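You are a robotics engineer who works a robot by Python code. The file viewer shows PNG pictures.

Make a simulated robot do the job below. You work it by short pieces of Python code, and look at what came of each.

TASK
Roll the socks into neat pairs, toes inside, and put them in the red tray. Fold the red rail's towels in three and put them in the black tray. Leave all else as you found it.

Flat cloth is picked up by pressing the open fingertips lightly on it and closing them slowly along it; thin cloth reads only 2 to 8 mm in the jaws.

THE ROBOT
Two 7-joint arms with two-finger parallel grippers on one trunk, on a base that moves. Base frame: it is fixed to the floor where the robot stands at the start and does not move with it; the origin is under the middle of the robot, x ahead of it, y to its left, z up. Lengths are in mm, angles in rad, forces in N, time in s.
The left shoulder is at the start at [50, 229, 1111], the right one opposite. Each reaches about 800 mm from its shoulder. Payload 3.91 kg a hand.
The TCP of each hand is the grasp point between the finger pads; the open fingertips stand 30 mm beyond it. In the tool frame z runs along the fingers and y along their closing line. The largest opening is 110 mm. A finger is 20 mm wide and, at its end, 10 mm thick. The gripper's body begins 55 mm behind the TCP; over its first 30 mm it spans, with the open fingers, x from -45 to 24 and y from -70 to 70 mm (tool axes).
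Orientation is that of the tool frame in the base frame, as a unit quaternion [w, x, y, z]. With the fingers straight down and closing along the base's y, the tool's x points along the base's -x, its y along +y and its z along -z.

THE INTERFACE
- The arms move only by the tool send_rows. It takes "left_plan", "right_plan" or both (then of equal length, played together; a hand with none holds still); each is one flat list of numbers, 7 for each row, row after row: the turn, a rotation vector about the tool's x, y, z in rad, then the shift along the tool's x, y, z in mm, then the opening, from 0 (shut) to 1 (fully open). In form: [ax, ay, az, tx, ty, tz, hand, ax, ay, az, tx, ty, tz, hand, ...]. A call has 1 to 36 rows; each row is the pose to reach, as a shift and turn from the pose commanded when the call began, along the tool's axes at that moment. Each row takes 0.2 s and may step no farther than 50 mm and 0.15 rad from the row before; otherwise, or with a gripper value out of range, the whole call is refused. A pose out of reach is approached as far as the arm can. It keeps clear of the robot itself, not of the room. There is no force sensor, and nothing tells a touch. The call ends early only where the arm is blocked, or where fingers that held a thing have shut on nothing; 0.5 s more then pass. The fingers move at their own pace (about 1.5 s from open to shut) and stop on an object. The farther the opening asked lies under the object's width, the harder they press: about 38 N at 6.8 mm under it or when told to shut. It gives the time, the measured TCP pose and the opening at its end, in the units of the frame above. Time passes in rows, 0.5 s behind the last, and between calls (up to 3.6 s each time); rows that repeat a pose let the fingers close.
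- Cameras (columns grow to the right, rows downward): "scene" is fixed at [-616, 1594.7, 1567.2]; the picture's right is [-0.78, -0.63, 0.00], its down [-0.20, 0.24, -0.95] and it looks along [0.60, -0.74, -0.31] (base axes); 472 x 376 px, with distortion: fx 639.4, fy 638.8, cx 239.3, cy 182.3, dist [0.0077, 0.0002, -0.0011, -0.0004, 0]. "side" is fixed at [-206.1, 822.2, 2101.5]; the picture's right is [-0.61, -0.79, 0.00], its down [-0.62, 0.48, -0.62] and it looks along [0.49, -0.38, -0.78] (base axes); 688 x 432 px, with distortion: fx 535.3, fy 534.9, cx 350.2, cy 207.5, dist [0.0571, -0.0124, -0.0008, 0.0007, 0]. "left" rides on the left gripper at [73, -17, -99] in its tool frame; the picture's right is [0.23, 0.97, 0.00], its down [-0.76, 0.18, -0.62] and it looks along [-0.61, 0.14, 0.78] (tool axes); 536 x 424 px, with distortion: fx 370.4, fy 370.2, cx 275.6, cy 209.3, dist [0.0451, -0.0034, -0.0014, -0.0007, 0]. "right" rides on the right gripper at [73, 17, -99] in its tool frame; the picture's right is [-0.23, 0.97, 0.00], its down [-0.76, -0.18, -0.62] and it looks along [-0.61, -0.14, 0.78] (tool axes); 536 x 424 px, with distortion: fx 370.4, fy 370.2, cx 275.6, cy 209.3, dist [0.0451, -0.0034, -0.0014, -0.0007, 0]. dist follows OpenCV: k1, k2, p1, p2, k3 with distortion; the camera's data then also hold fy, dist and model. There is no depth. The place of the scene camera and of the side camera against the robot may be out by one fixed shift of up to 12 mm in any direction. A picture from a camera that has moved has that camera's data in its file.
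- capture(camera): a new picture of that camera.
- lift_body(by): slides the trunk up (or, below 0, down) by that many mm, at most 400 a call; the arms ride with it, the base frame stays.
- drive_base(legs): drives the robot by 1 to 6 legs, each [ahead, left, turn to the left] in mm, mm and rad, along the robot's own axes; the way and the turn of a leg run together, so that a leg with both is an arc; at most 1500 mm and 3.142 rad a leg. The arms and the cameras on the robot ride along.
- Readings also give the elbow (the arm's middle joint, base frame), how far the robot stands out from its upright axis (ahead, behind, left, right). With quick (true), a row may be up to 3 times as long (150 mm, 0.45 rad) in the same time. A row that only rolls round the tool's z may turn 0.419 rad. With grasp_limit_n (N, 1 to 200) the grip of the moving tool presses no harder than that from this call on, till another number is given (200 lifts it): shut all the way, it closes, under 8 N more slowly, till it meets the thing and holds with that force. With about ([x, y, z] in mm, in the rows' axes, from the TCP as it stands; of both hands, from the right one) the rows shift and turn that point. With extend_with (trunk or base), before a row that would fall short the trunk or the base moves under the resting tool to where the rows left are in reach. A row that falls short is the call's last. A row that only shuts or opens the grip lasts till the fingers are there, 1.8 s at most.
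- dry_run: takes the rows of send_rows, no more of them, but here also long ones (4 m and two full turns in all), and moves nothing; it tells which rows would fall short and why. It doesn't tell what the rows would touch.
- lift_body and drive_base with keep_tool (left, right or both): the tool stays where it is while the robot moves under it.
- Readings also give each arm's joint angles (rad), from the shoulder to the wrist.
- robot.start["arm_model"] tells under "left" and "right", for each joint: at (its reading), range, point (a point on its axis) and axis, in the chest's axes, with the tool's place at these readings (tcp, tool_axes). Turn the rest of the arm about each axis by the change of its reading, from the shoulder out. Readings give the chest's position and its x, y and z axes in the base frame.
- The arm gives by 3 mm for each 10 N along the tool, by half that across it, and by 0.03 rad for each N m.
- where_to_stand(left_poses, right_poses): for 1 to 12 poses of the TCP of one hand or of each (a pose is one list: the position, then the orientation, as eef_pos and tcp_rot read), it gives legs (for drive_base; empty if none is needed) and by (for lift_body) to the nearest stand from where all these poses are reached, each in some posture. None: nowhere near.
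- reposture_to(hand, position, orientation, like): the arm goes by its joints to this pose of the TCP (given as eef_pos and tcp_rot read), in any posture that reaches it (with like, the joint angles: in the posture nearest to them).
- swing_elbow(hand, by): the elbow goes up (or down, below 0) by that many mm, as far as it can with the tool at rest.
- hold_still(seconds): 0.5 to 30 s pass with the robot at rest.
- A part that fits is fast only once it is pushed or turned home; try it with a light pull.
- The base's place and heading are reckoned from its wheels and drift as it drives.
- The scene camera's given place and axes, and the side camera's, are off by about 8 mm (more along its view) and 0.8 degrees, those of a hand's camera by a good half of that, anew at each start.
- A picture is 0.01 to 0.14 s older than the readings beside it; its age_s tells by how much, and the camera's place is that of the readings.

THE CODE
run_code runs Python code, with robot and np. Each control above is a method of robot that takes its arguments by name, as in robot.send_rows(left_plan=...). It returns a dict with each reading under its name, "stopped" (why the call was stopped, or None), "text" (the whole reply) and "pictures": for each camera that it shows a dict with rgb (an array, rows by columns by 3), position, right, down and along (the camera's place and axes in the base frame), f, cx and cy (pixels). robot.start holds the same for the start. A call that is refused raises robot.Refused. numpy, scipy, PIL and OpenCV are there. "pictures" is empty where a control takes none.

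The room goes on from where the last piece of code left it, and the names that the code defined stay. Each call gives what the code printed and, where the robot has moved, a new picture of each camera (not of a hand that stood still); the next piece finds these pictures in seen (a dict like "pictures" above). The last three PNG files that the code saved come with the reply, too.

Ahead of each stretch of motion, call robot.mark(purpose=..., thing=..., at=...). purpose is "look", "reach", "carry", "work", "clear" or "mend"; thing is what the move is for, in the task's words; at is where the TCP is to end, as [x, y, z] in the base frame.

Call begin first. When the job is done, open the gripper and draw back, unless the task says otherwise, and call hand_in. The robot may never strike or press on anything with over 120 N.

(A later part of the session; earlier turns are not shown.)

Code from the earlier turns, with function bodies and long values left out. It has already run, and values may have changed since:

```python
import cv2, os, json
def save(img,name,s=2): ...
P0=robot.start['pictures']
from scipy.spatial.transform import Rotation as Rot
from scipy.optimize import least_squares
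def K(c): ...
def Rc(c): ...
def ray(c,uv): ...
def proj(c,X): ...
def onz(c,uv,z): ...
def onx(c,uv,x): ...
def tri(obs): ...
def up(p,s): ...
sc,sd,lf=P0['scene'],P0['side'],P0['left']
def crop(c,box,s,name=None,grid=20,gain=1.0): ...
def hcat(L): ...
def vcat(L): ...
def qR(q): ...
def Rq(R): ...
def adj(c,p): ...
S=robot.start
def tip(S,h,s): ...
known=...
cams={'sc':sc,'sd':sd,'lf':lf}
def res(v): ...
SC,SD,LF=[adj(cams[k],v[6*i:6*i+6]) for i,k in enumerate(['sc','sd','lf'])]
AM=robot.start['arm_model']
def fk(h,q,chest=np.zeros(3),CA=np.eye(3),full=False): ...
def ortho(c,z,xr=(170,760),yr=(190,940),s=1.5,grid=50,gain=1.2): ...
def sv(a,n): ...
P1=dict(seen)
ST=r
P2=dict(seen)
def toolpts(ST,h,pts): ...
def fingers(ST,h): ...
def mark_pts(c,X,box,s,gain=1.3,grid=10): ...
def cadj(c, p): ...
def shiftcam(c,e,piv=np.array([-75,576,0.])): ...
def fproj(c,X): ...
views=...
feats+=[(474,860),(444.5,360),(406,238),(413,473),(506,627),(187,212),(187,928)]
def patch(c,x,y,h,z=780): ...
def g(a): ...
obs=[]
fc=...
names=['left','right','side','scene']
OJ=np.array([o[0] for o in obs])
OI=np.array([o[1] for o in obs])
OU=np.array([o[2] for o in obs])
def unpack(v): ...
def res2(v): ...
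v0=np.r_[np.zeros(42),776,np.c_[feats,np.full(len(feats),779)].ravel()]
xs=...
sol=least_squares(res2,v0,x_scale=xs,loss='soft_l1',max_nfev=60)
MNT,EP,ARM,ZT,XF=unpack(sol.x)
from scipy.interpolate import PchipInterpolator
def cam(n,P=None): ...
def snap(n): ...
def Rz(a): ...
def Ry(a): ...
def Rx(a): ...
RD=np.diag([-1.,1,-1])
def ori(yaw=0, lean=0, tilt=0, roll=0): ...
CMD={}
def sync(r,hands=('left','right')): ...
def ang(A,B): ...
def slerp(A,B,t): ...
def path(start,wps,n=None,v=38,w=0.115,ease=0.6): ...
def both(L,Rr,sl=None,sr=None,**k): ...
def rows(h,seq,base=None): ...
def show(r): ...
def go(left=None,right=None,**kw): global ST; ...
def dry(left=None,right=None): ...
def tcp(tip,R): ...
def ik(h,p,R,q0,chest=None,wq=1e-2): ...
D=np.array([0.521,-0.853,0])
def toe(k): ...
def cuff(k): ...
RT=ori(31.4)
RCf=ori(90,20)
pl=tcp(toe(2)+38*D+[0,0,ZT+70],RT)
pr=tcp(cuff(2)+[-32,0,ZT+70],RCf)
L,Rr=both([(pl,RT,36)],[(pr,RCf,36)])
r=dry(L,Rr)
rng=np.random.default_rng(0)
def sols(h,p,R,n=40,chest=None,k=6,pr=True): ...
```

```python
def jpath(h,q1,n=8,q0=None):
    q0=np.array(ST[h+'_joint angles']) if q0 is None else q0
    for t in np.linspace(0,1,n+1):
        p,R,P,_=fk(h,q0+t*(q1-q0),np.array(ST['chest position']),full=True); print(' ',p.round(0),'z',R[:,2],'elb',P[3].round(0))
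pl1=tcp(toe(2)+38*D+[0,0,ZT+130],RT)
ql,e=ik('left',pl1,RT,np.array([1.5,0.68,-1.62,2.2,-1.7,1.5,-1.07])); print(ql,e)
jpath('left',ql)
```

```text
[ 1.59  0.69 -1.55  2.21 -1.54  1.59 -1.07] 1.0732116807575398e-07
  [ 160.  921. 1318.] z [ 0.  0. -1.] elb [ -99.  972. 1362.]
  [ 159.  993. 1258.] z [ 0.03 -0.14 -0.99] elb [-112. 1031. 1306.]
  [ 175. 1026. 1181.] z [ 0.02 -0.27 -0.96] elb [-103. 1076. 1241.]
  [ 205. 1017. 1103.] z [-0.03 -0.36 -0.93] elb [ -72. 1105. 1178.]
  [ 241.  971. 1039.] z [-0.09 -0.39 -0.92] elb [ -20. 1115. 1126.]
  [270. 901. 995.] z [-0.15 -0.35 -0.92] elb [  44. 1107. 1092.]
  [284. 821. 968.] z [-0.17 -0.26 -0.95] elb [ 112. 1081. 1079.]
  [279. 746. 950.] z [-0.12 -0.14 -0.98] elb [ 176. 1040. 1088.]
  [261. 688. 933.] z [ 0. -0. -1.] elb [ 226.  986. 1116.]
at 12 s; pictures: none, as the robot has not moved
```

```python
def repo(h,p,R,q=None):
    global ST
    k=dict(hand=h,position=[float(x) for x in p],orientation=Rq(R))
    if q is not None: k['like']=[float(x) for x in q]
    r=robot.reposture_to(**k); ST=r
    CMD[h]=(np.array(p,float),R,CMD[h][2]); show(r)
    tail=r['text'].split('chest axes')[-1].split('\n',1)
    if len(tail)>1: print(tail[1])
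    if r['stopped']: sync(r,[h])
    return r
def mark(purpose,thing,at): robot.mark(purpose=purpose,thing=thing,at=[float(round(x,1)) for x in at])
mark("reach","blue sock (toe and cuff)",pl1)
r=repo('left',pl1,RT,ql)
pl=tcp(toe(2)+38*D+[0,0,ZT+45],RT); pr=tcp(cuff(2)+[-32,0,ZT+45],RCf)
L,Rr=both([(pl,RT,36)],[(pr,RCf,36)])
r=dry(L,Rr)
if 'fall short' not in r['text'] or 'no row' in r['text']:
    mark("reach","blue sock (toe and cuff)",pr)
    r=go(L,Rr)
```

```text
left [261.3 688.1 933.2] err [-0.1   0.11 -0.07] 0.005 grip 109.9 q [1.564, 0.691, -1.517, 2.213, -1.546, 1.611, -1.072] elb [226.1, 987.0, 1110.0]
right [ 277.   595.3 1307.6] err [ 0.1 -0.1  0. ] 0.002 grip 109.9 q [2.686, -0.007, -1.963, 1.025, 2.704, -1.897, 0.99] elb [118.1, 368.1, 1385.2]
t 15.9 chest [-75.7, 575.9, 1110.5] stopped: None
every row is in reach
left [261.5 688.5 848.3] err [0.1  0.51 0.03] 0.002 grip 36.0 q [1.403, 0.686, -1.656, 2.18, -1.789, 1.489, -1.087] elb [223.0, 986.0, 1067.0]
right [461.  564.7 846.4] err [ 0.    0.96 -0.06] 0.006 grip 36.0 q [1.583, 0.29, -1.883, 1.255, 1.922, -1.004, -0.73] elb [277.0, 277.1, 1108.0]
t 19.7 chest [-75.8, 575.9, 1110.6] stopped: None
at 20 s; pictures: scene, right, left, side
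```

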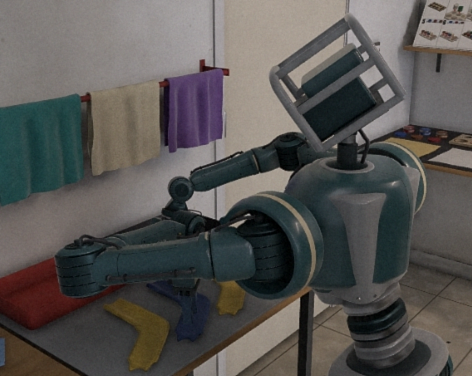

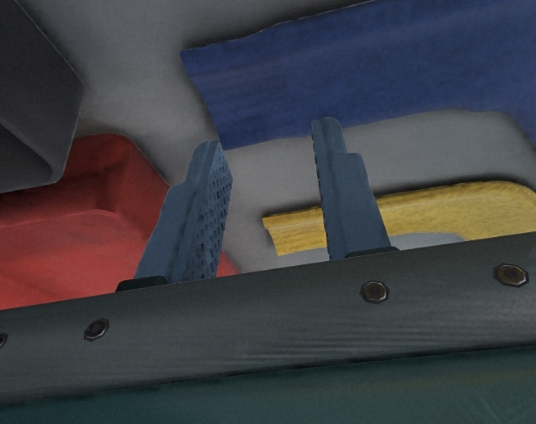

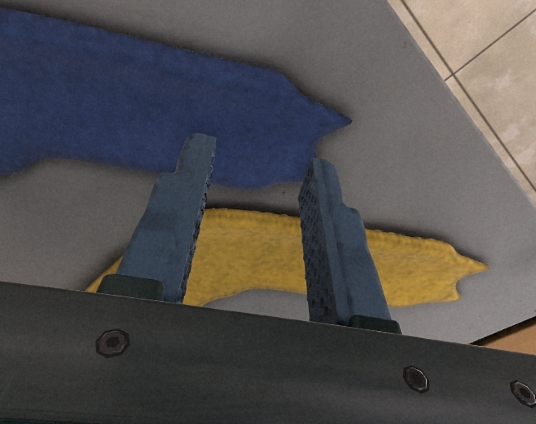

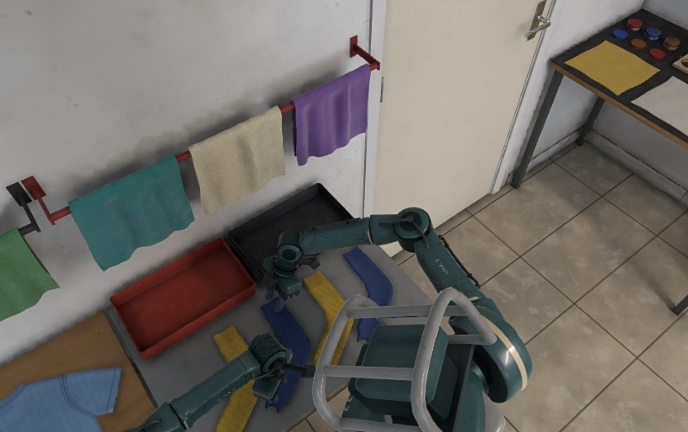

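```python
P3=dict(seen); ST3=ST
cl,cr=cam('left'),cam('right')
a=crop(cl,(150,20,536,360),3,gain=1.5); b=crop(cr,(60,0,446,340),3,gain=1.5)
for im,c,box in((a,cl,(150,20)),(b,cr,(60,0))):
    for u,w in proj(c,XF):
        if abs(u)<2000 and abs(w)<2000: cv2.drawMarker(im,(int((u-box[0]+.5)*3),int((w-box[1]+.5)*3)),(255,0,0),cv2.MARKER_CROSS,12,1)
sv(a,'a.png'); sv(b,'b.png')
for z in(770,774,778,782):
    print(z,onz(cl,[(352,121),(487,266),(458,299)],z).round(1).tolist(),onz(cr,[(180,52),(224,149),(263,218),(277,255)],z).round(1).tolist())
```

```text
770 [[232.4, 722.3, 770.0], [234.8, 869.5, 770.0], [265.8, 887.9, 770.0]] [[493.0, 555.6, 770.0], [495.2, 621.5, 770.0], [492.2, 708.2, 770.0], [495.9, 781.2, 770.0]]
774 [[231.7, 720.3, 774.0], [234.1, 864.1, 774.0], [264.3, 882.1, 774.0]] [[491.6, 553.0, 774.0], [493.8, 617.1, 774.0], [490.8, 701.4, 774.0], [494.4, 772.4, 774.0]]
778 [[231.0, 718.4, 778.0], [233.3, 858.8, 778.0], [262.8, 876.3, 778.0]] [[490.2, 550.4, 778.0], [492.3, 612.7, 778.0], [489.4, 694.6, 778.0], [492.9, 763.7, 778.0]]
782 [[230.3, 716.4, 782.0], [232.5, 853.4, 782.0], [261.3, 870.6, 782.0]] [[488.8, 547.8, 782.0], [490.8, 608.3, 782.0], [488.0, 687.8, 782.0], [491.4, 754.9, 782.0]]
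at 20 s; pictures: a.png, b.png
```

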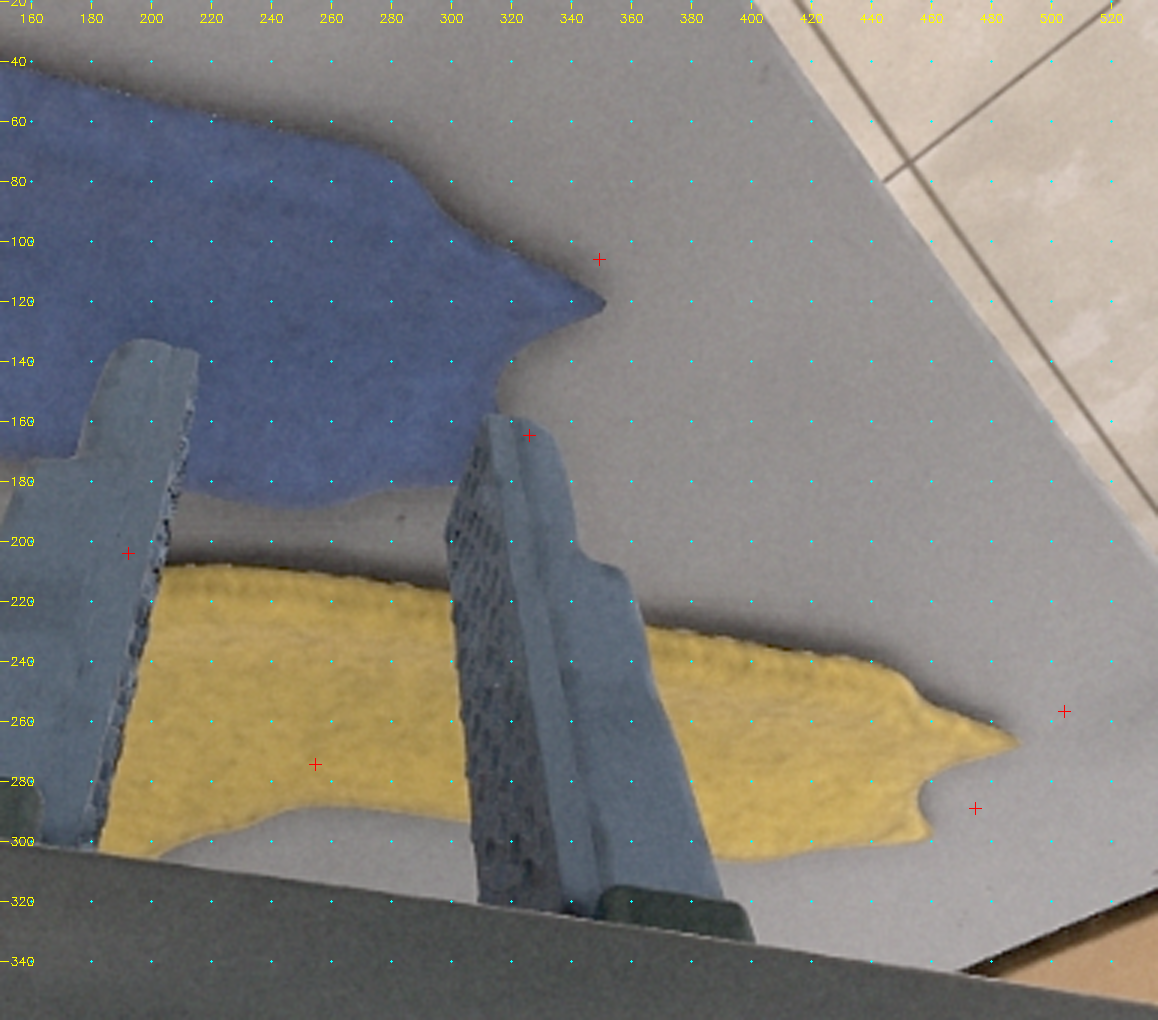

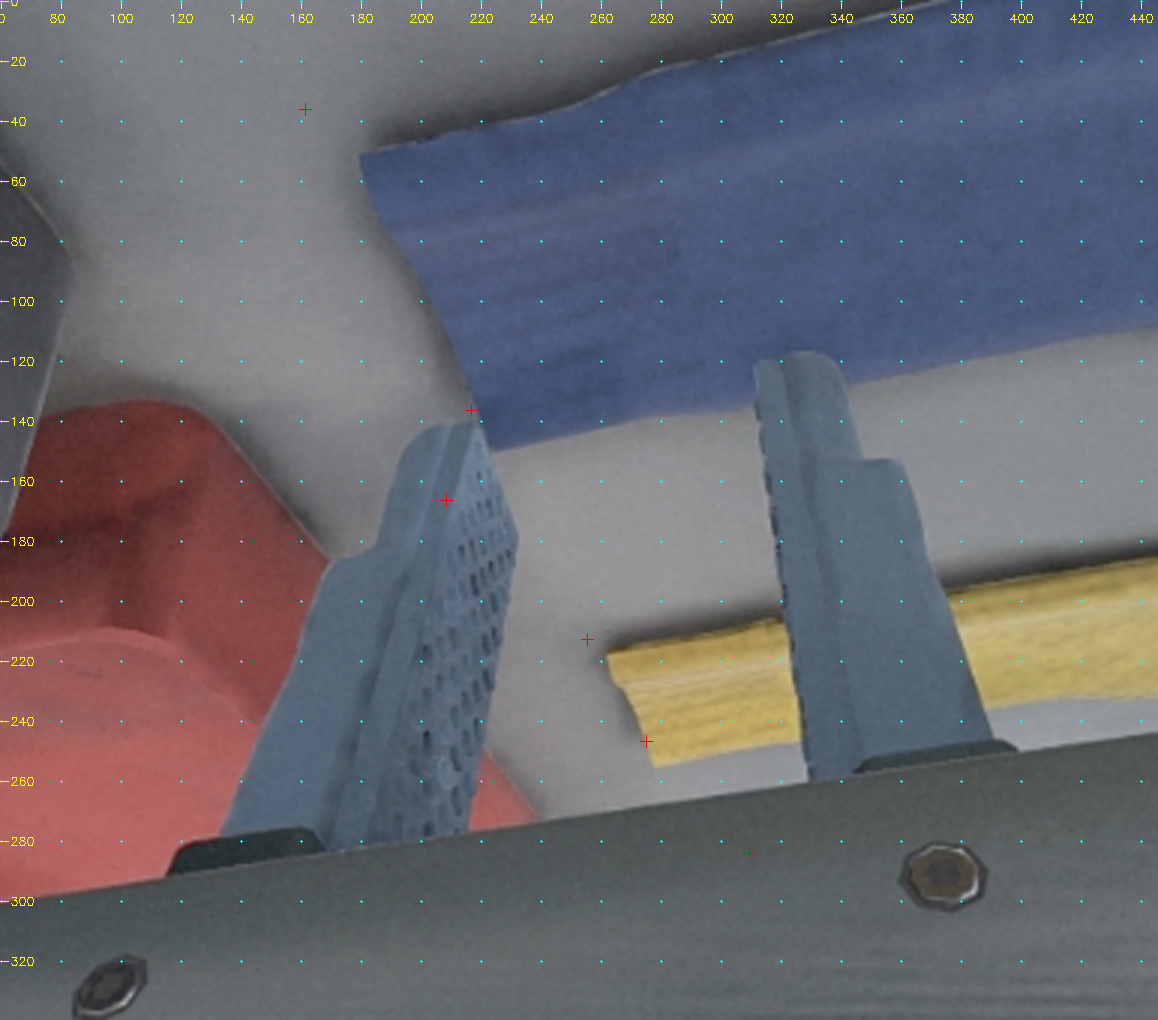

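```python
gl=toe(2)+36*D+[2,4,0]; gr=cuff(2)+[-34,2,0]
pl=tcp(gl+[0,0,774.5],RT); pr=tcp(gr+[0,0,779],RCf)
mark("reach","blue sock (toe and cuff)",pl)
L,Rr=both([(pl,RT,36)],[(pr,RCf,36)],n=5,ease=1.0)
r=go(L,Rr,grasp_limit_n=20)
```

```text
left [262.2 693.2 811.7] err [-0.16 -0.49  7.2 ] 0.009 grip 36.0 q [1.33, 0.693, -1.709, 2.142, -1.89, 1.426, -1.114] elb [218.3, 988.0, 1048.7]
right [459.  567.  811.2] err [0.   1.26 4.01] 0.009 grip 36.0 q [1.522, 0.264, -1.915, 1.213, 1.906, -0.942, -0.752] elb [278.0, 283.9, 1090.0]
t 20.9 chest [-77.3, 575.6, 1111.7] stopped: None
at 21 s; pictures: scene, right, left, side
```

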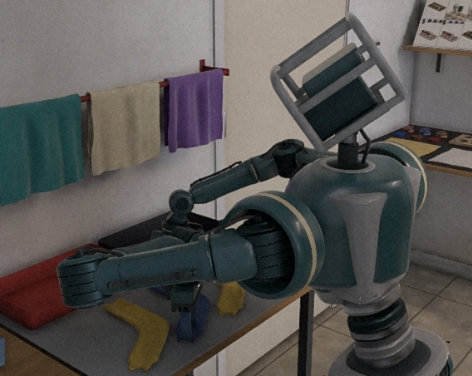

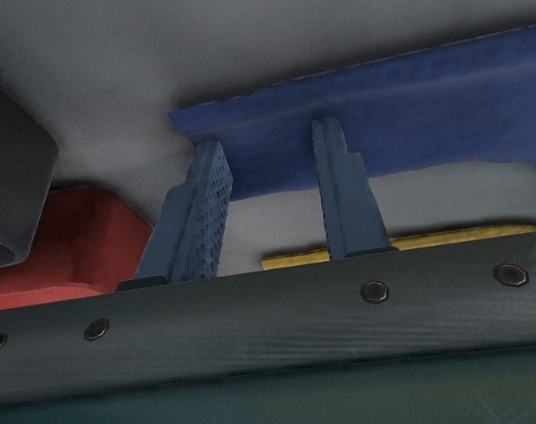

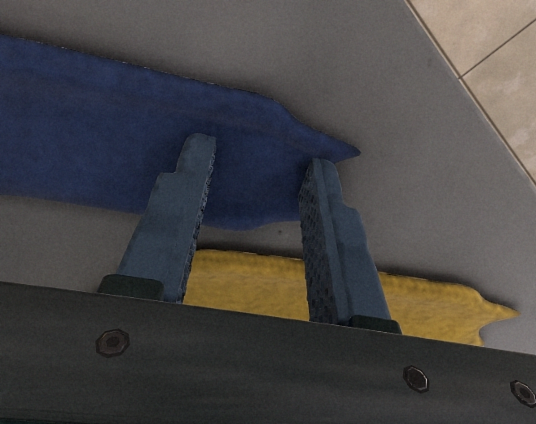

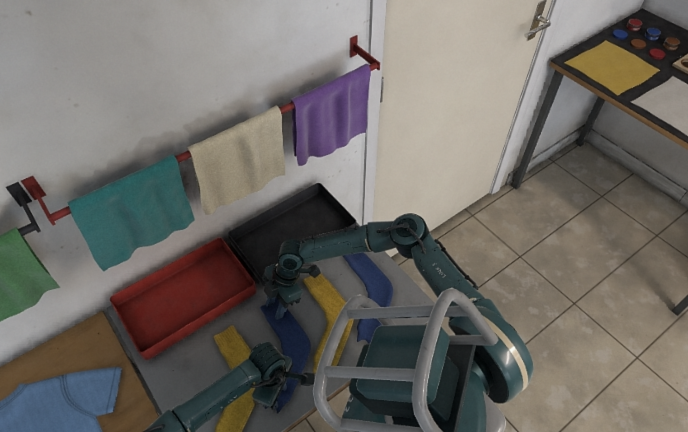

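```python
def pinch(p,R,inward,o0,steps,shift,o1=10):
    out=[]
    for k in range(1,steps+1):
        t=k/steps; out.append((np.array(p)+np.array(inward)*shift*t,R,o0+(o1-o0)*t if k<steps else 0))
    out.append(out[-1]); out.append(out[-1]); return out
pl=tcp(gl+[0,0,779.5],RT); pr=tcp(gr+[0,0,781],RCf)
L=[(pl,RT,36)]+pinch(pl,RT,D,36,5,12); Rr=[(pr,RCf,36)]+pinch(pr,RCf,[-1,0,0],36,5,12)
mark("work","blue sock (pinch toe and cuff)",L[-1][0])
r=go(L,Rr)
```

```text
left [269.2 683.7 812. ] err [0.59 0.24 2.5 ] 0.003 grip 3.5 q [1.333, 0.656, -1.698, 2.105, -1.873, 1.433, -1.112] elb [224.9, 978.1, 1048.0]
right [447.4 566.5 811.6] err [0.4  0.76 2.41] 0.006 grip 3.5 q [1.534, 0.288, -1.922, 1.283, 1.883, -0.929, -0.703] elb [275.8, 277.1, 1093.1]
t 22.7 chest [-76.2, 575.8, 1110.9] stopped: None
at 23 s; pictures: scene, right, left, side
```

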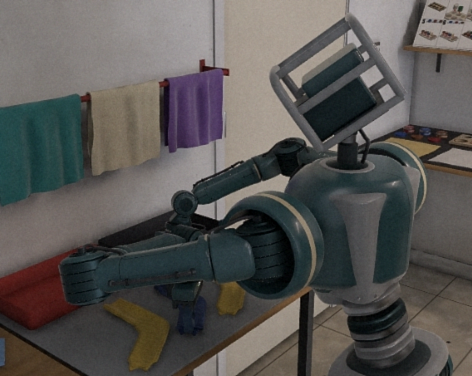

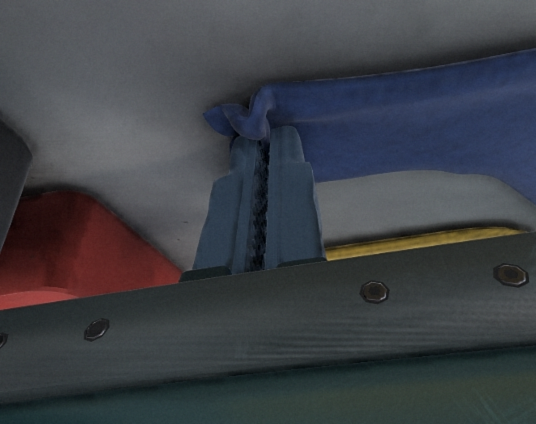

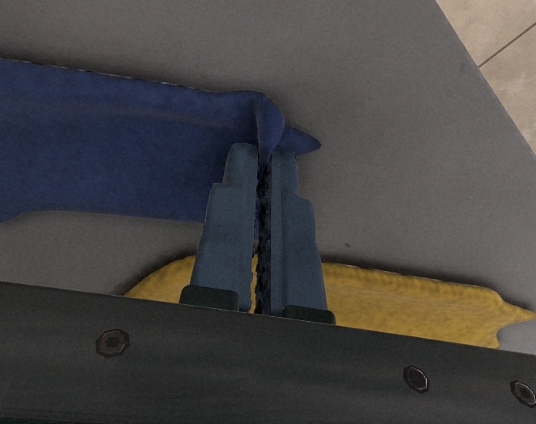

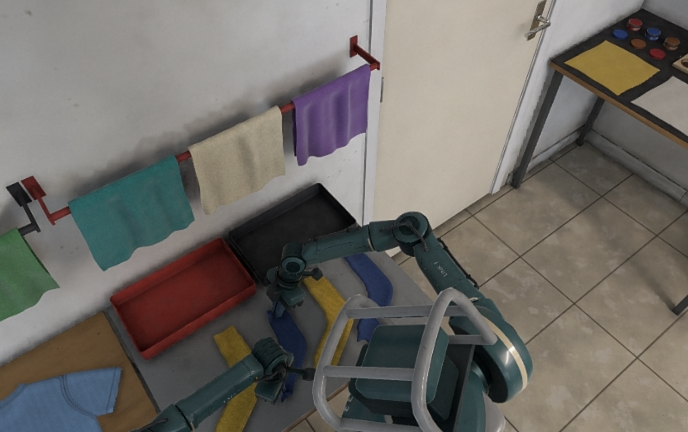

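```python
GL,GR=CMD['left'][0].copy(),CMD['right'][0].copy()
nh=np.array([-0.549,-0.836,0]); sh=np.array([0,-282.,0])
def off(o): return (GL+o,RT,0),(GR+o,RCf,0)
ws=[off(np.array([0,0,70.])+8*nh),off(np.array([0,-50,112.])),off(sh+35*nh+[0,0,112])]
L,Rr=both([w[0] for w in ws],[w[1] for w in ws],v=28)
r=dry(L,Rr)
if 'every row is in reach' in r['text']:
    mark("carry","blue sock onto its mate",L[-1][0]); r=go(L,Rr)
```

```text
every row is in reach
left [249.5 372.5 921.8] err [0.11 0.3  0.3 ] 0.005 grip 3.1 q [1.555, -0.374, -1.553, 1.288, -1.597, 1.588, -0.93] elb [256.2, 672.9, 1106.9]
right [427.8 254.5 921.4] err [0.01 0.02 0.21] 0.005 grip 3.5 q [1.752, 1.035, -1.869, 1.461, 2.014, -1.312, -1.234] elb [147.0, 89.9, 1137.0]
t 26.4 chest [-75.7, 576.2, 1111.1] stopped: None
at 26 s; pictures: scene, right, left, side
```

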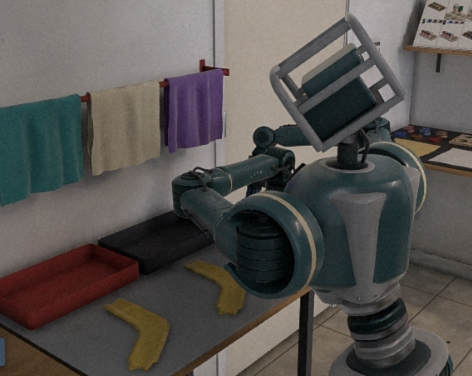

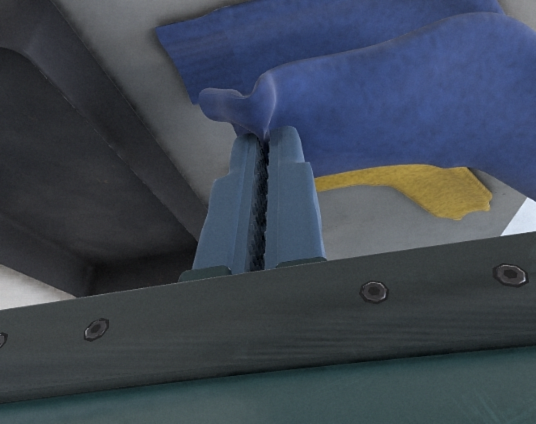

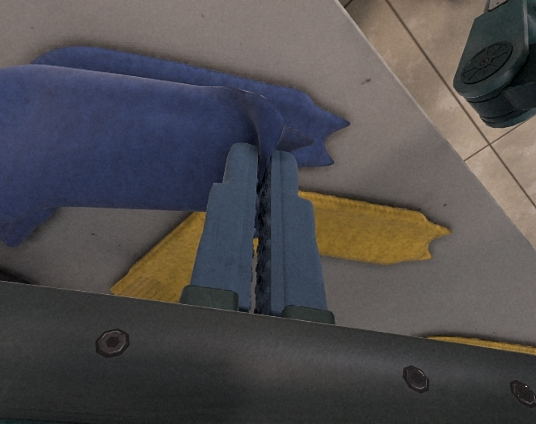

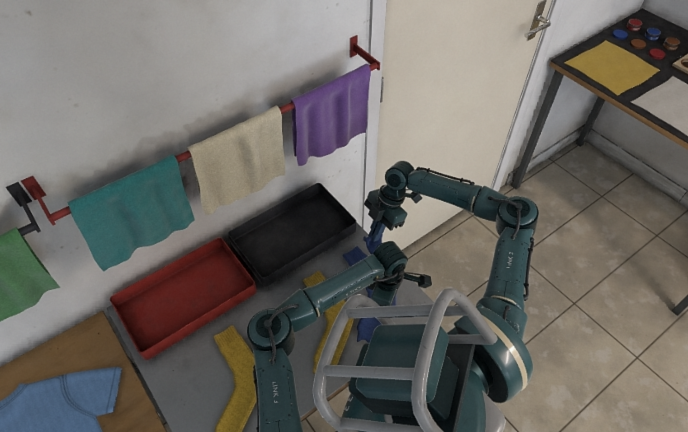

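```python
cl,cr=cam('left'),cam('right')
print(tri([(cl,(25,66)),(cr,(490,13))]))
# heel edge candidates: rotate the flat sock about the chord
tipL=GL+30*RT[:,2]; tipR=GR+30*RCf[:,2]; ax=(tipR-tipL)/np.linalg.norm(tipR-tipL)
outl=np.array([[400,544,780],[350,544,780],[325,551,780],[308,568,780],[280,612,780],[345,619,780],[400,606,780],[320,656,780]],float)
o=sh+35*nh+[0,0,112]
a=crop(cl,(0,0,536,300),2,gain=1.4,grid=0); b=crop(cr,(0,0,536,300),2,gain=1.4,grid=0)
for th,col in((0,(255,0,0)),(30,(0,255,0)),(60,(255,255,0)),(90,(0,255,255))):
    X=Rot.from_rotvec(ax*np.radians(th)).apply(outl-tipL)+tipL+o
    print(th,X[2])
    for im,c in((a,cl),(b,cr)):
        for u,w in proj(c,X): cv2.circle(im,(int(u*2),int(w*2)),3,col,-1)
sv(vcat([a,b]),'a.png')
```

```text
(array([318.65, 277.22, 826.94]), [array([-0.9, -2.3]), array([-1.7,  2.2])])
0 [305.79 239.74 892.  ]
30 [311.96 249.41 849.86]
60 [328.15 275.85 819.11]
90 [350.01 311.99 807.98]
at 26 s; pictures: a.png
```

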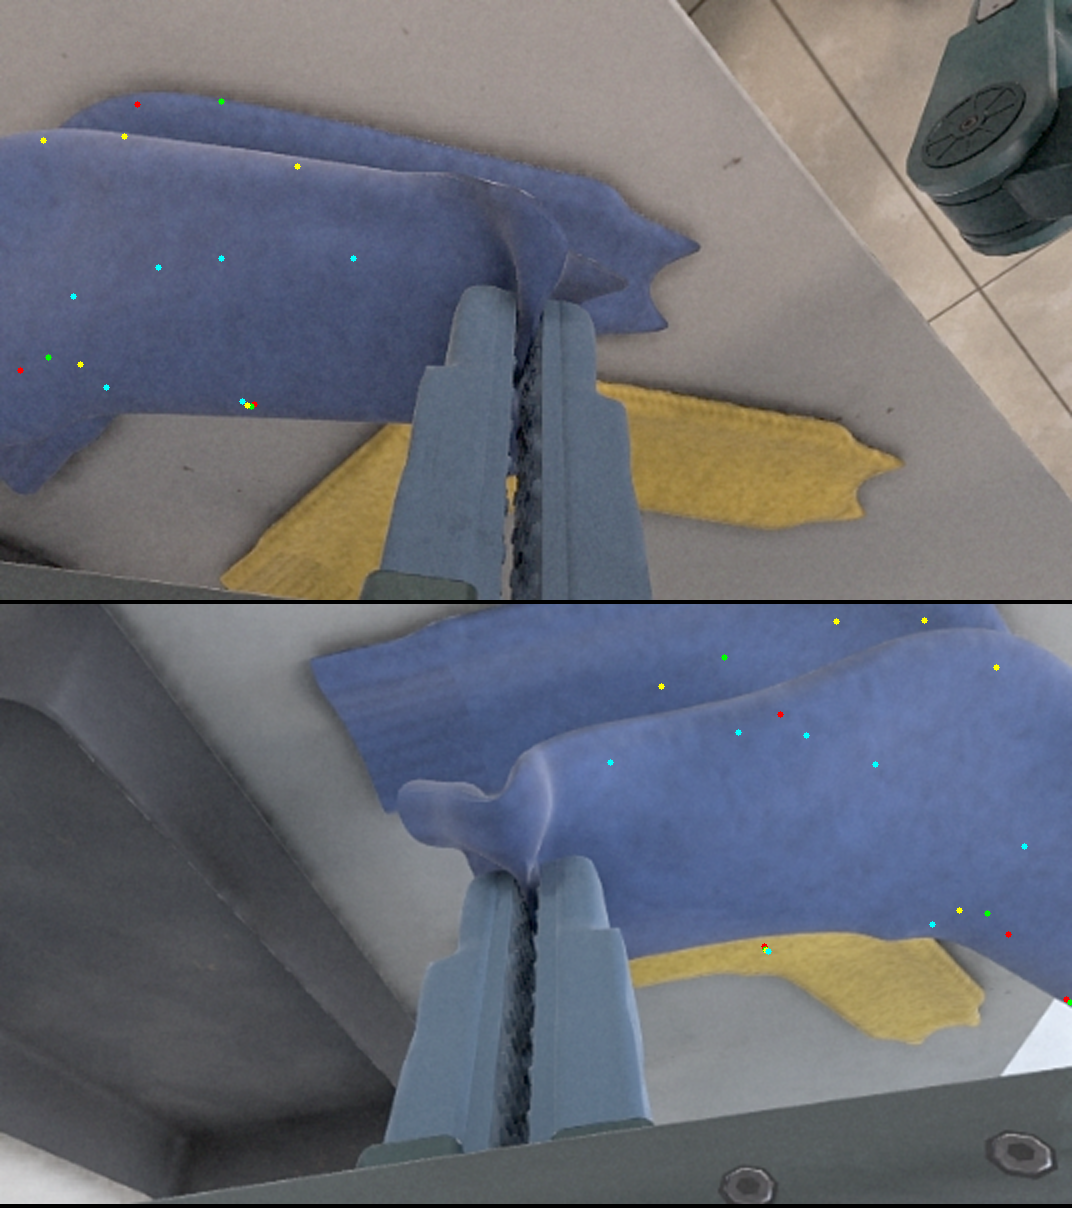

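```python
def unpinch(p,R,outward,o1,steps,shift):
    return [(np.array(p)+np.array(outward)*shift*k/steps,R,10+(o1-10)*k/steps) for k in range(1,steps+1)]
ws=[off(sh+a*nh+[0,0,z]) for a,z in((37,76),(20,56),(6,32),(0,5))]
L,Rr=both([w[0] for w in ws],[w[1] for w in ws],v=16)
L+=[L[-1]]; Rr+=[Rr[-1]]
L+=unpinch(L[-1][0],RT,-D,36,4,13); Rr+=unpinch(Rr[-1][0],RCf,[1,0,0],36,4,13)
L+=[L[-1]]; Rr+=[Rr[-1]]
r=dry(L,Rr)
if 'every row is in reach' in r['text']:
    mark("carry","blue sock onto its mate",L[-1][0]); r=go(L,Rr)
```

```text
every row is in reach
left [262.  412.9 815.1] err [0.17 0.35 0.6 ] 0.002 grip 36.0 q [1.393, -0.248, -1.74, 1.372, -1.719, 1.415, -0.948] elb [265.0, 710.0, 1053.9]
right [460.2 285.  814.2] err [0.2  1.26 0.01] 0.005 grip 33.6 q [1.527, 0.845, -1.895, 1.258, 2.021, -1.11, -1.318] elb [193.0, 127.0, 1093.9]
t 29.8 chest [-75.7, 576.1, 1110.0] stopped: None
at 30 s; pictures: scene, right, left, side
```

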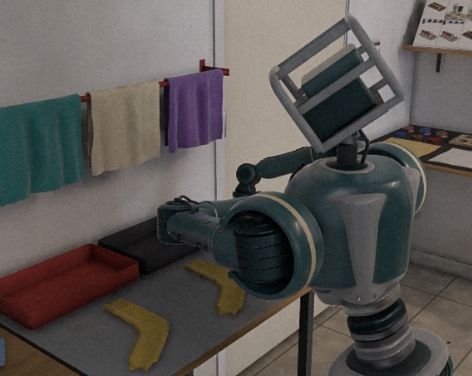

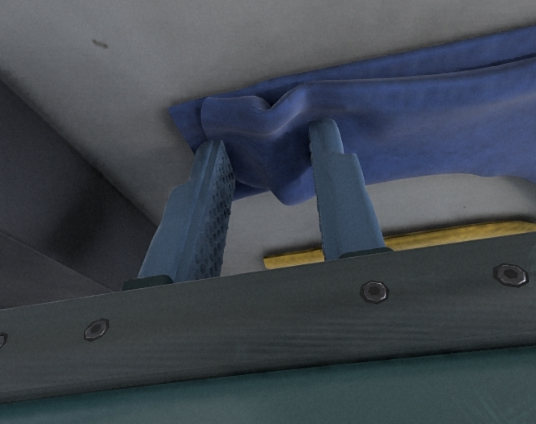

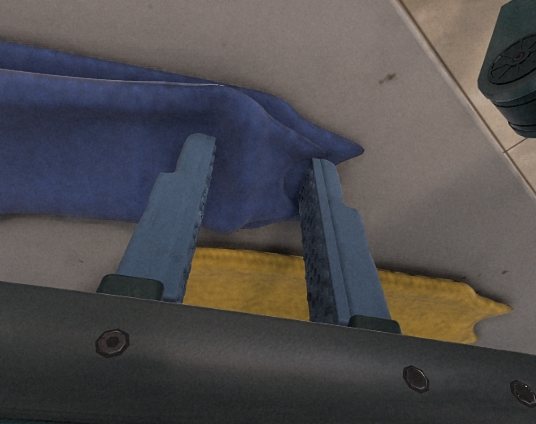

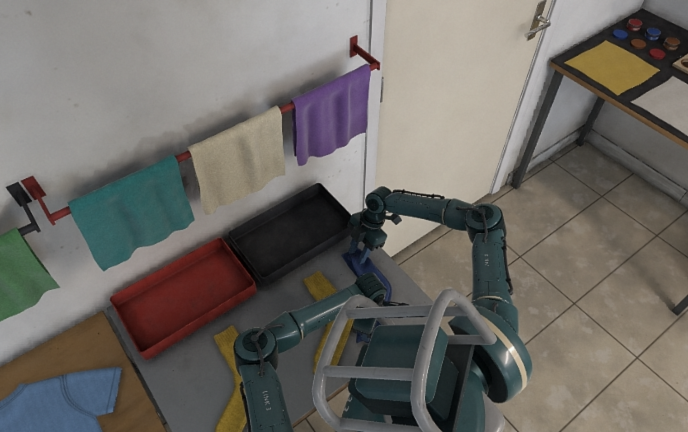

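```python
g2=toe(0)+72*D+[3,5,0]
L,Rr=both([(CMD['left'][0]+[0,0,22],RT,40),(tcp(g2+[0,0,815],RT),RT,44)],[(CMD['right'][0]+[0,0,35],RCf,40),(CMD['right'][0]+[-30,-70,130],ori(80,35),40)],v=30)
r=dry(L,Rr)
if 'every row is in reach' in r['text']:
    mark("reach","blue socks (both, near the toes)",L[-1][0]); r=go(L,Rr)
    sv(hcat([crop(cam('left'),(0,0,536,330),1.6,gain=1.5,grid=0),crop(cam('right'),(0,0,536,330),1.6,gain=1.5,grid=0)]),'a.png')
    sv(hcat([ortho(cam(h),785,(200,520),(220,500),s=2.5,gain=1.5) for h in('left','right')]),'b.png')
```

```text
every row is in reach
left [281.6 382.1 845.6] err [-0.51  0.12  0.6 ] 0.003 grip 45.1 q [1.435, -0.351, -1.682, 1.187, -1.665, 1.464, -1.042] elb [256.1, 679.0, 1070.1]
right [430.5 214.6 944.5] err [0.5  0.86 0.31] 0.004 grip 40.6 q [1.719, 1.162, -1.817, 1.363, 2.246, -1.286, -1.323] elb [114.0, 70.1, 1125.9]
t 31.7 chest [-75.8, 576.0, 1110.2] stopped: None
at 32 s; pictures: scene, right, left, side, a.png, b.png
```

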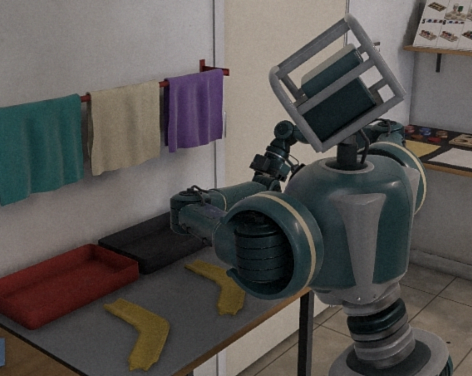

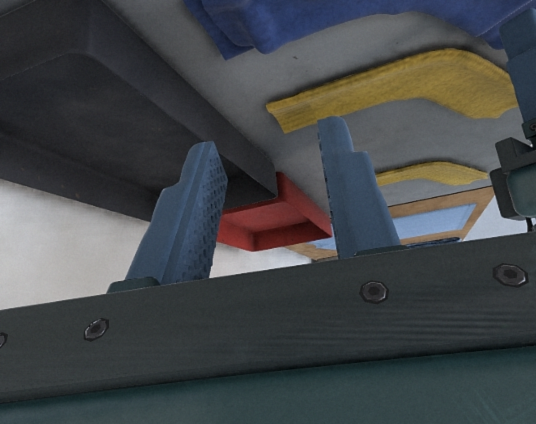

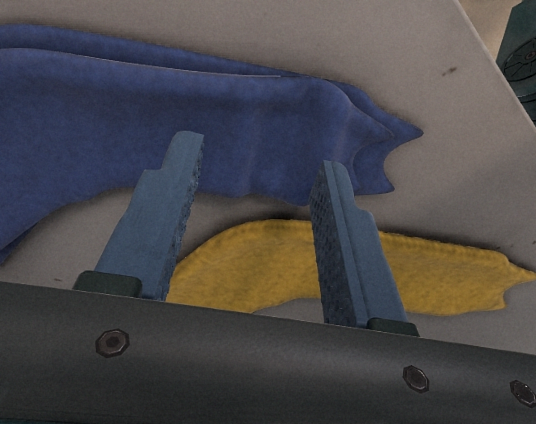

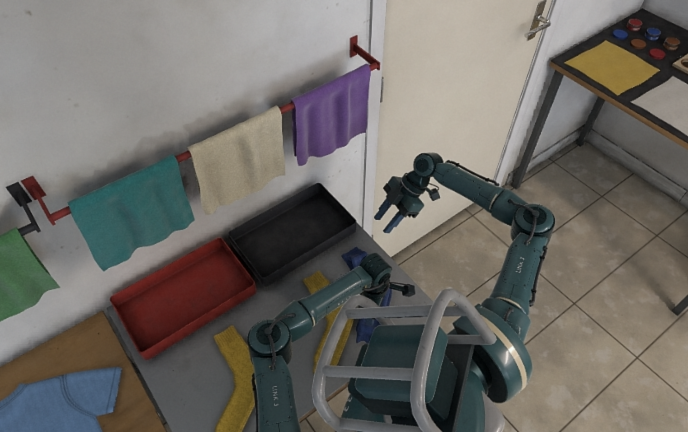

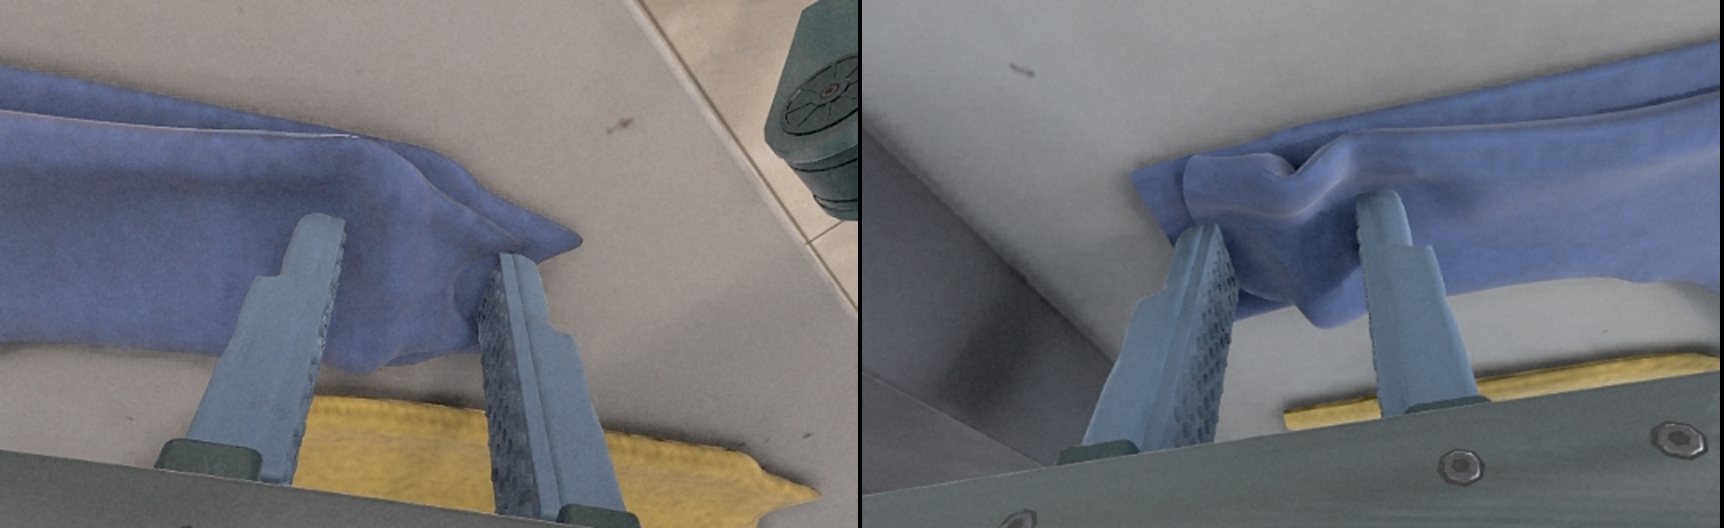

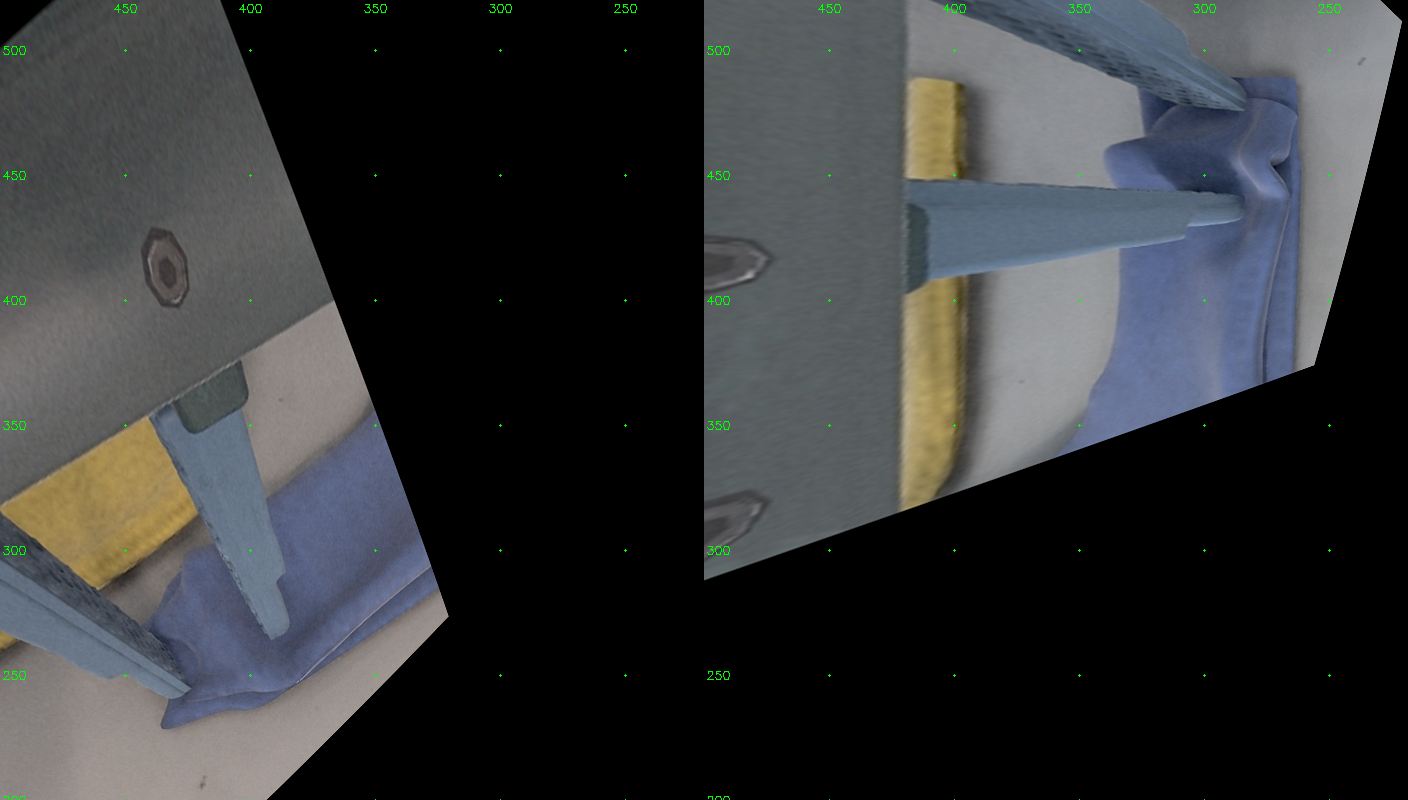

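```python
pl=tcp(g2+[0,0,781.5],RT)
L=path(CMD['left'],[(pl,RT,44)],n=4,ease=1)+[(pl,RT,44)]+pinch(pl,RT,D,44,7,8)
r=dry(L)
if 'every row is in reach' in r['text']:
    mark("work","blue socks (pinch both behind the toes)",L[-1][0]); r=go(L)
    sv(crop(snap('left'),(60,20,460,300),3.5,gain=1.6,grid=0),'a.png')
```

```text
every row is in reach
left [285.9 375.4 814.3] err [-0.38  0.24  2.8 ] 0.003 grip 5.6 q [1.377, -0.391, -1.731, 1.093, -1.691, 1.417, -1.087] elb [247.9, 668.9, 1054.1]
right [430.3 215.  944.5] err [0.3  1.26 0.31] 0.004 grip 40.6 q [1.719, 1.161, -1.817, 1.363, 2.246, -1.286, -1.323] elb [114.0, 70.1, 1125.9]
t 35.0 chest [-76.0, 576.5, 1110.2] stopped: None
at 35 s; pictures: scene, left, side, a.png
```

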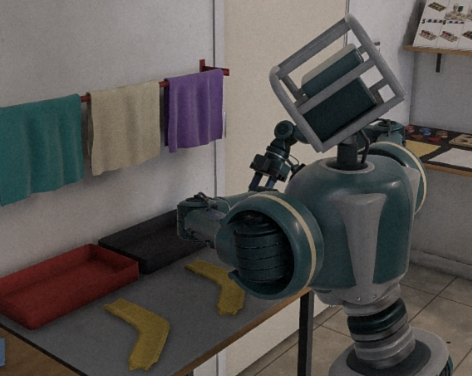

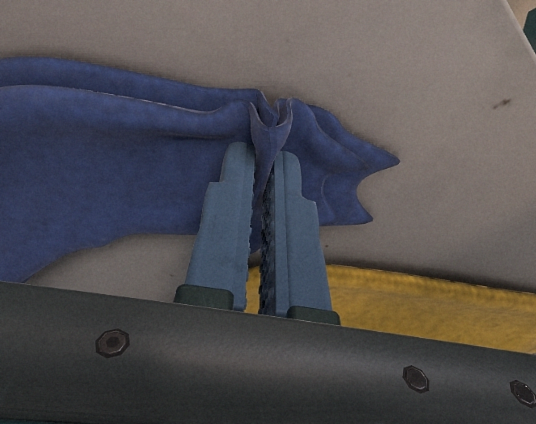

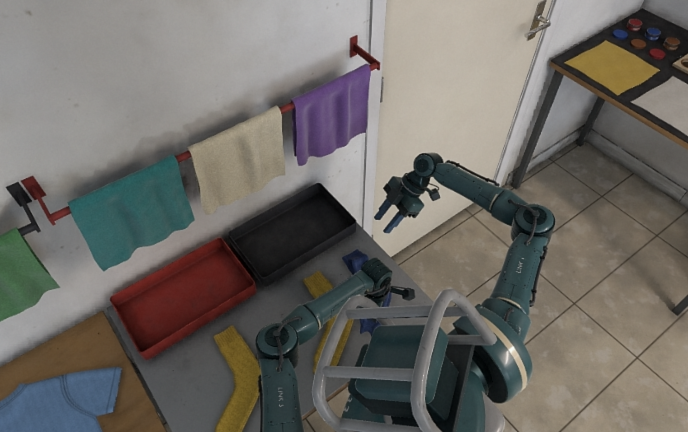

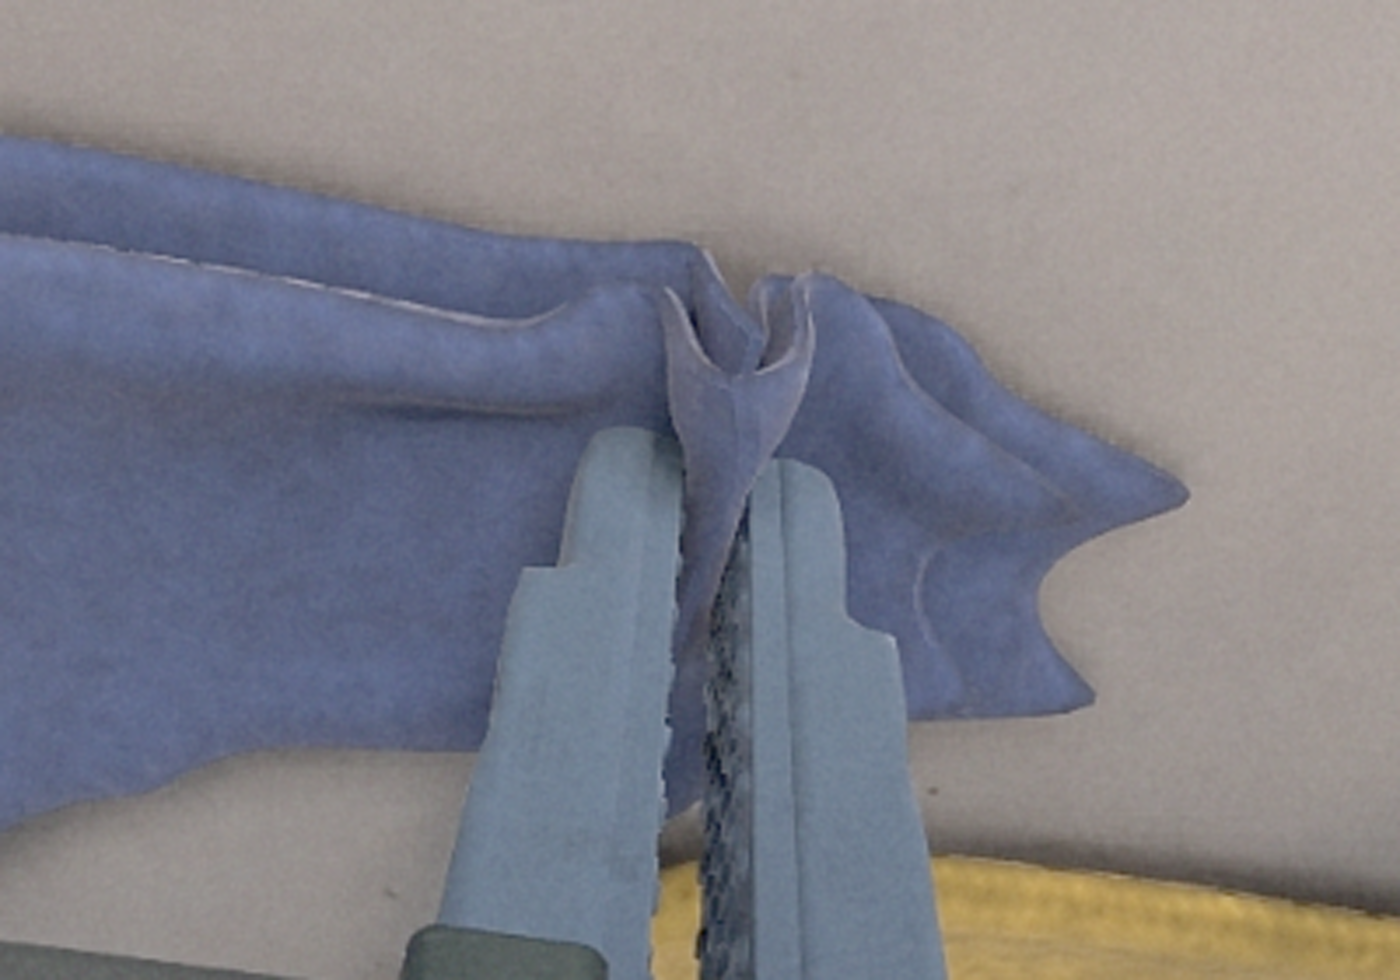

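```python
def mand(al,be,phi):
    # tool z at azimuth al, raised be; tool x along the slot, phi above the horizontal to the right
    a,b,f=np.radians([al,be,phi])
    z=np.array([np.cos(a)*np.cos(b),np.sin(a)*np.cos(b),np.sin(b)]); d=np.array([np.sin(a),-np.cos(a),0]); u=np.cross(d,z)
    x=d*np.cos(f)+u*np.sin(f); return np.c_[x,np.cross(z,x),z]
for al,T in((41,(300,400,1020)),(35,(300,380,1000)),(31,(290,380,1000))):
    print('al',al,T); R=mand(al,0,25)
    a=sols('right',tcp(np.array(T)+np.array([-15,20,0]),R),R,n=16,k=10)
    print(' left'); a=ik('left',np.array(T)+[0,0,45],ori(al),np.array(ST['left_joint angles'])); print(a)
```

```text
al 41 (300, 400, 1020)
 left
(array([ 1.82, -0.32, -1.35,  1.11, -1.42,  1.8 , -0.95]), np.float64(2.7158078520363513e-07))
al 35 (300, 380, 1000)
 left
(array([ 1.85, -0.38, -1.46,  1.03, -1.35,  1.71, -1.09]), np.float64(1.8941220866287736e-06))
al 31 (290, 380, 1000)
 left
(array([ 1.8 , -0.38, -1.39,  1.07, -1.43,  1.75, -1.11]), np.float64(4.186876428086858e-07))
at 35 s; pictures: none, as the robot has not moved
```

```python
def straight(p,be,q0=np.array([0.8,1.0,-1.0,2.0]),al0=50,chest=None):
    ch=np.array(ST['chest position']) if chest is None else np.array(chest,float)
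    def f(v):
        pp,RR=fk('right',np.r_[v[:4],0,0,0],ch); z=mand(v[4],be,0)[:,2]
        return np.r_[pp-p,300*(RR[:,2]-z)]
    s=least_squares(f,np.r_[q0,al0]); return s.x[:4],s.x[4],np.linalg.norm(s.fun)
for p in((370,500,1030),(380,470,1030),(360,540,1030),(400,520,1030),(370,500,1070)):
    for be in(0,12):
        q4,al,e=straight(np.array(p,float),be)
        pp,R0,P,_=fk('right',np.r_[q4,0,0,0],np.array(ST['chest position']),full=True)
        R=mand(al,be,25); a=Rot.from_matrix(R0.T@R).as_rotvec()[2]%(2*np.pi)
        T=np.array(p)+mand(al,0,0)@[25,0,20]+[0,0,12]
        ql,el=ik('left',T+[0,0,30],ori(al),np.array(ST['left_joint angles']))
        print(p,be,'al %.1f'%al,q4,'e %.1f'%e,'elb',P[3].round(0),'sum %.2f'%a,'left',ql,'%.1f'%el)
```

```text
(370, 500, 1030) 0 al 60.9 [ 1.05  1.09 -1.27  2.19] e 0.0 elb [ 115.   81. 1036.] sum 5.56 left [ 1.82 -0.06 -1.42  1.08 -1.41  1.81 -0.9 ] 0.0
(370, 500, 1030) 12 al 55.5 [ 0.5   0.9  -0.76  2.19] e 0.0 elb [ 83. 113. 938.] sum 5.28 left [ 1.82 -0.07 -1.41  1.06 -1.42  1.81 -1.  ] 0.0
(380, 470, 1030) 0 al 56.7 [ 0.96  1.16 -1.17  2.19] e 0.0 elb [  95.   71. 1036.] sum 5.56 left [ 1.83 -0.2  -1.42  0.87 -1.44  1.81 -1.05] 0.0
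(380, 470, 1030) 12 al 51.2 [ 0.41  0.94 -0.65  2.19] e 0.0 elb [ 65. 105. 939.] sum 5.28 left [ 1.83 -0.21 -1.42  0.85 -1.44  1.81 -1.15] 0.0
(360, 540, 1030) 0 al 66.3 [ 1.14  0.99 -1.36  2.17] e 0.0 elb [ 145.   99. 1036.] sum 5.56 left [ 1.82  0.1  -1.42  1.28 -1.38  1.8  -0.76] 0.0
(360, 540, 1030) 12 al 60.9 [ 0.62  0.84 -0.91  2.17] e 0.0 elb [111. 128. 938.] sum 5.29 left [ 1.81  0.09 -1.41  1.27 -1.39  1.81 -0.85] 0.0
(400, 520, 1030) 0 al 61.1 [ 1.14  0.98 -1.34  2.08] e 0.0 elb [ 146.  100. 1035.] sum 5.58 left [ 1.82 -0.05 -1.43  0.98 -1.43  1.81 -1.01] 0.0
(400, 520, 1030) 12 al 55.9 [ 0.63  0.82 -0.87  2.08] e 0.0 elb [116. 131. 938.] sum 5.29 left [ 1.82 -0.06 -1.43  0.96 -1.44  1.81 -1.11] 0.0
(370, 500, 1070) 0 al 61.9 [ 1.3   1.12 -1.41  2.21] e 0.0 elb [ 122.   77. 1073.] sum 5.70 left [ 1.89 -0.09 -1.38  0.99 -1.38  1.87 -0.92] 0.0
(370, 500, 1070) 12 al 58.6 [ 0.7   0.98 -0.86  2.21] e 0.0 elb [103.  99. 976.] sum 5.45 left [ 1.89 -0.1  -1.38  0.98 -1.39  1.87 -0.98] 0.0
at 35 s; pictures: none, as the robot has not moved
```

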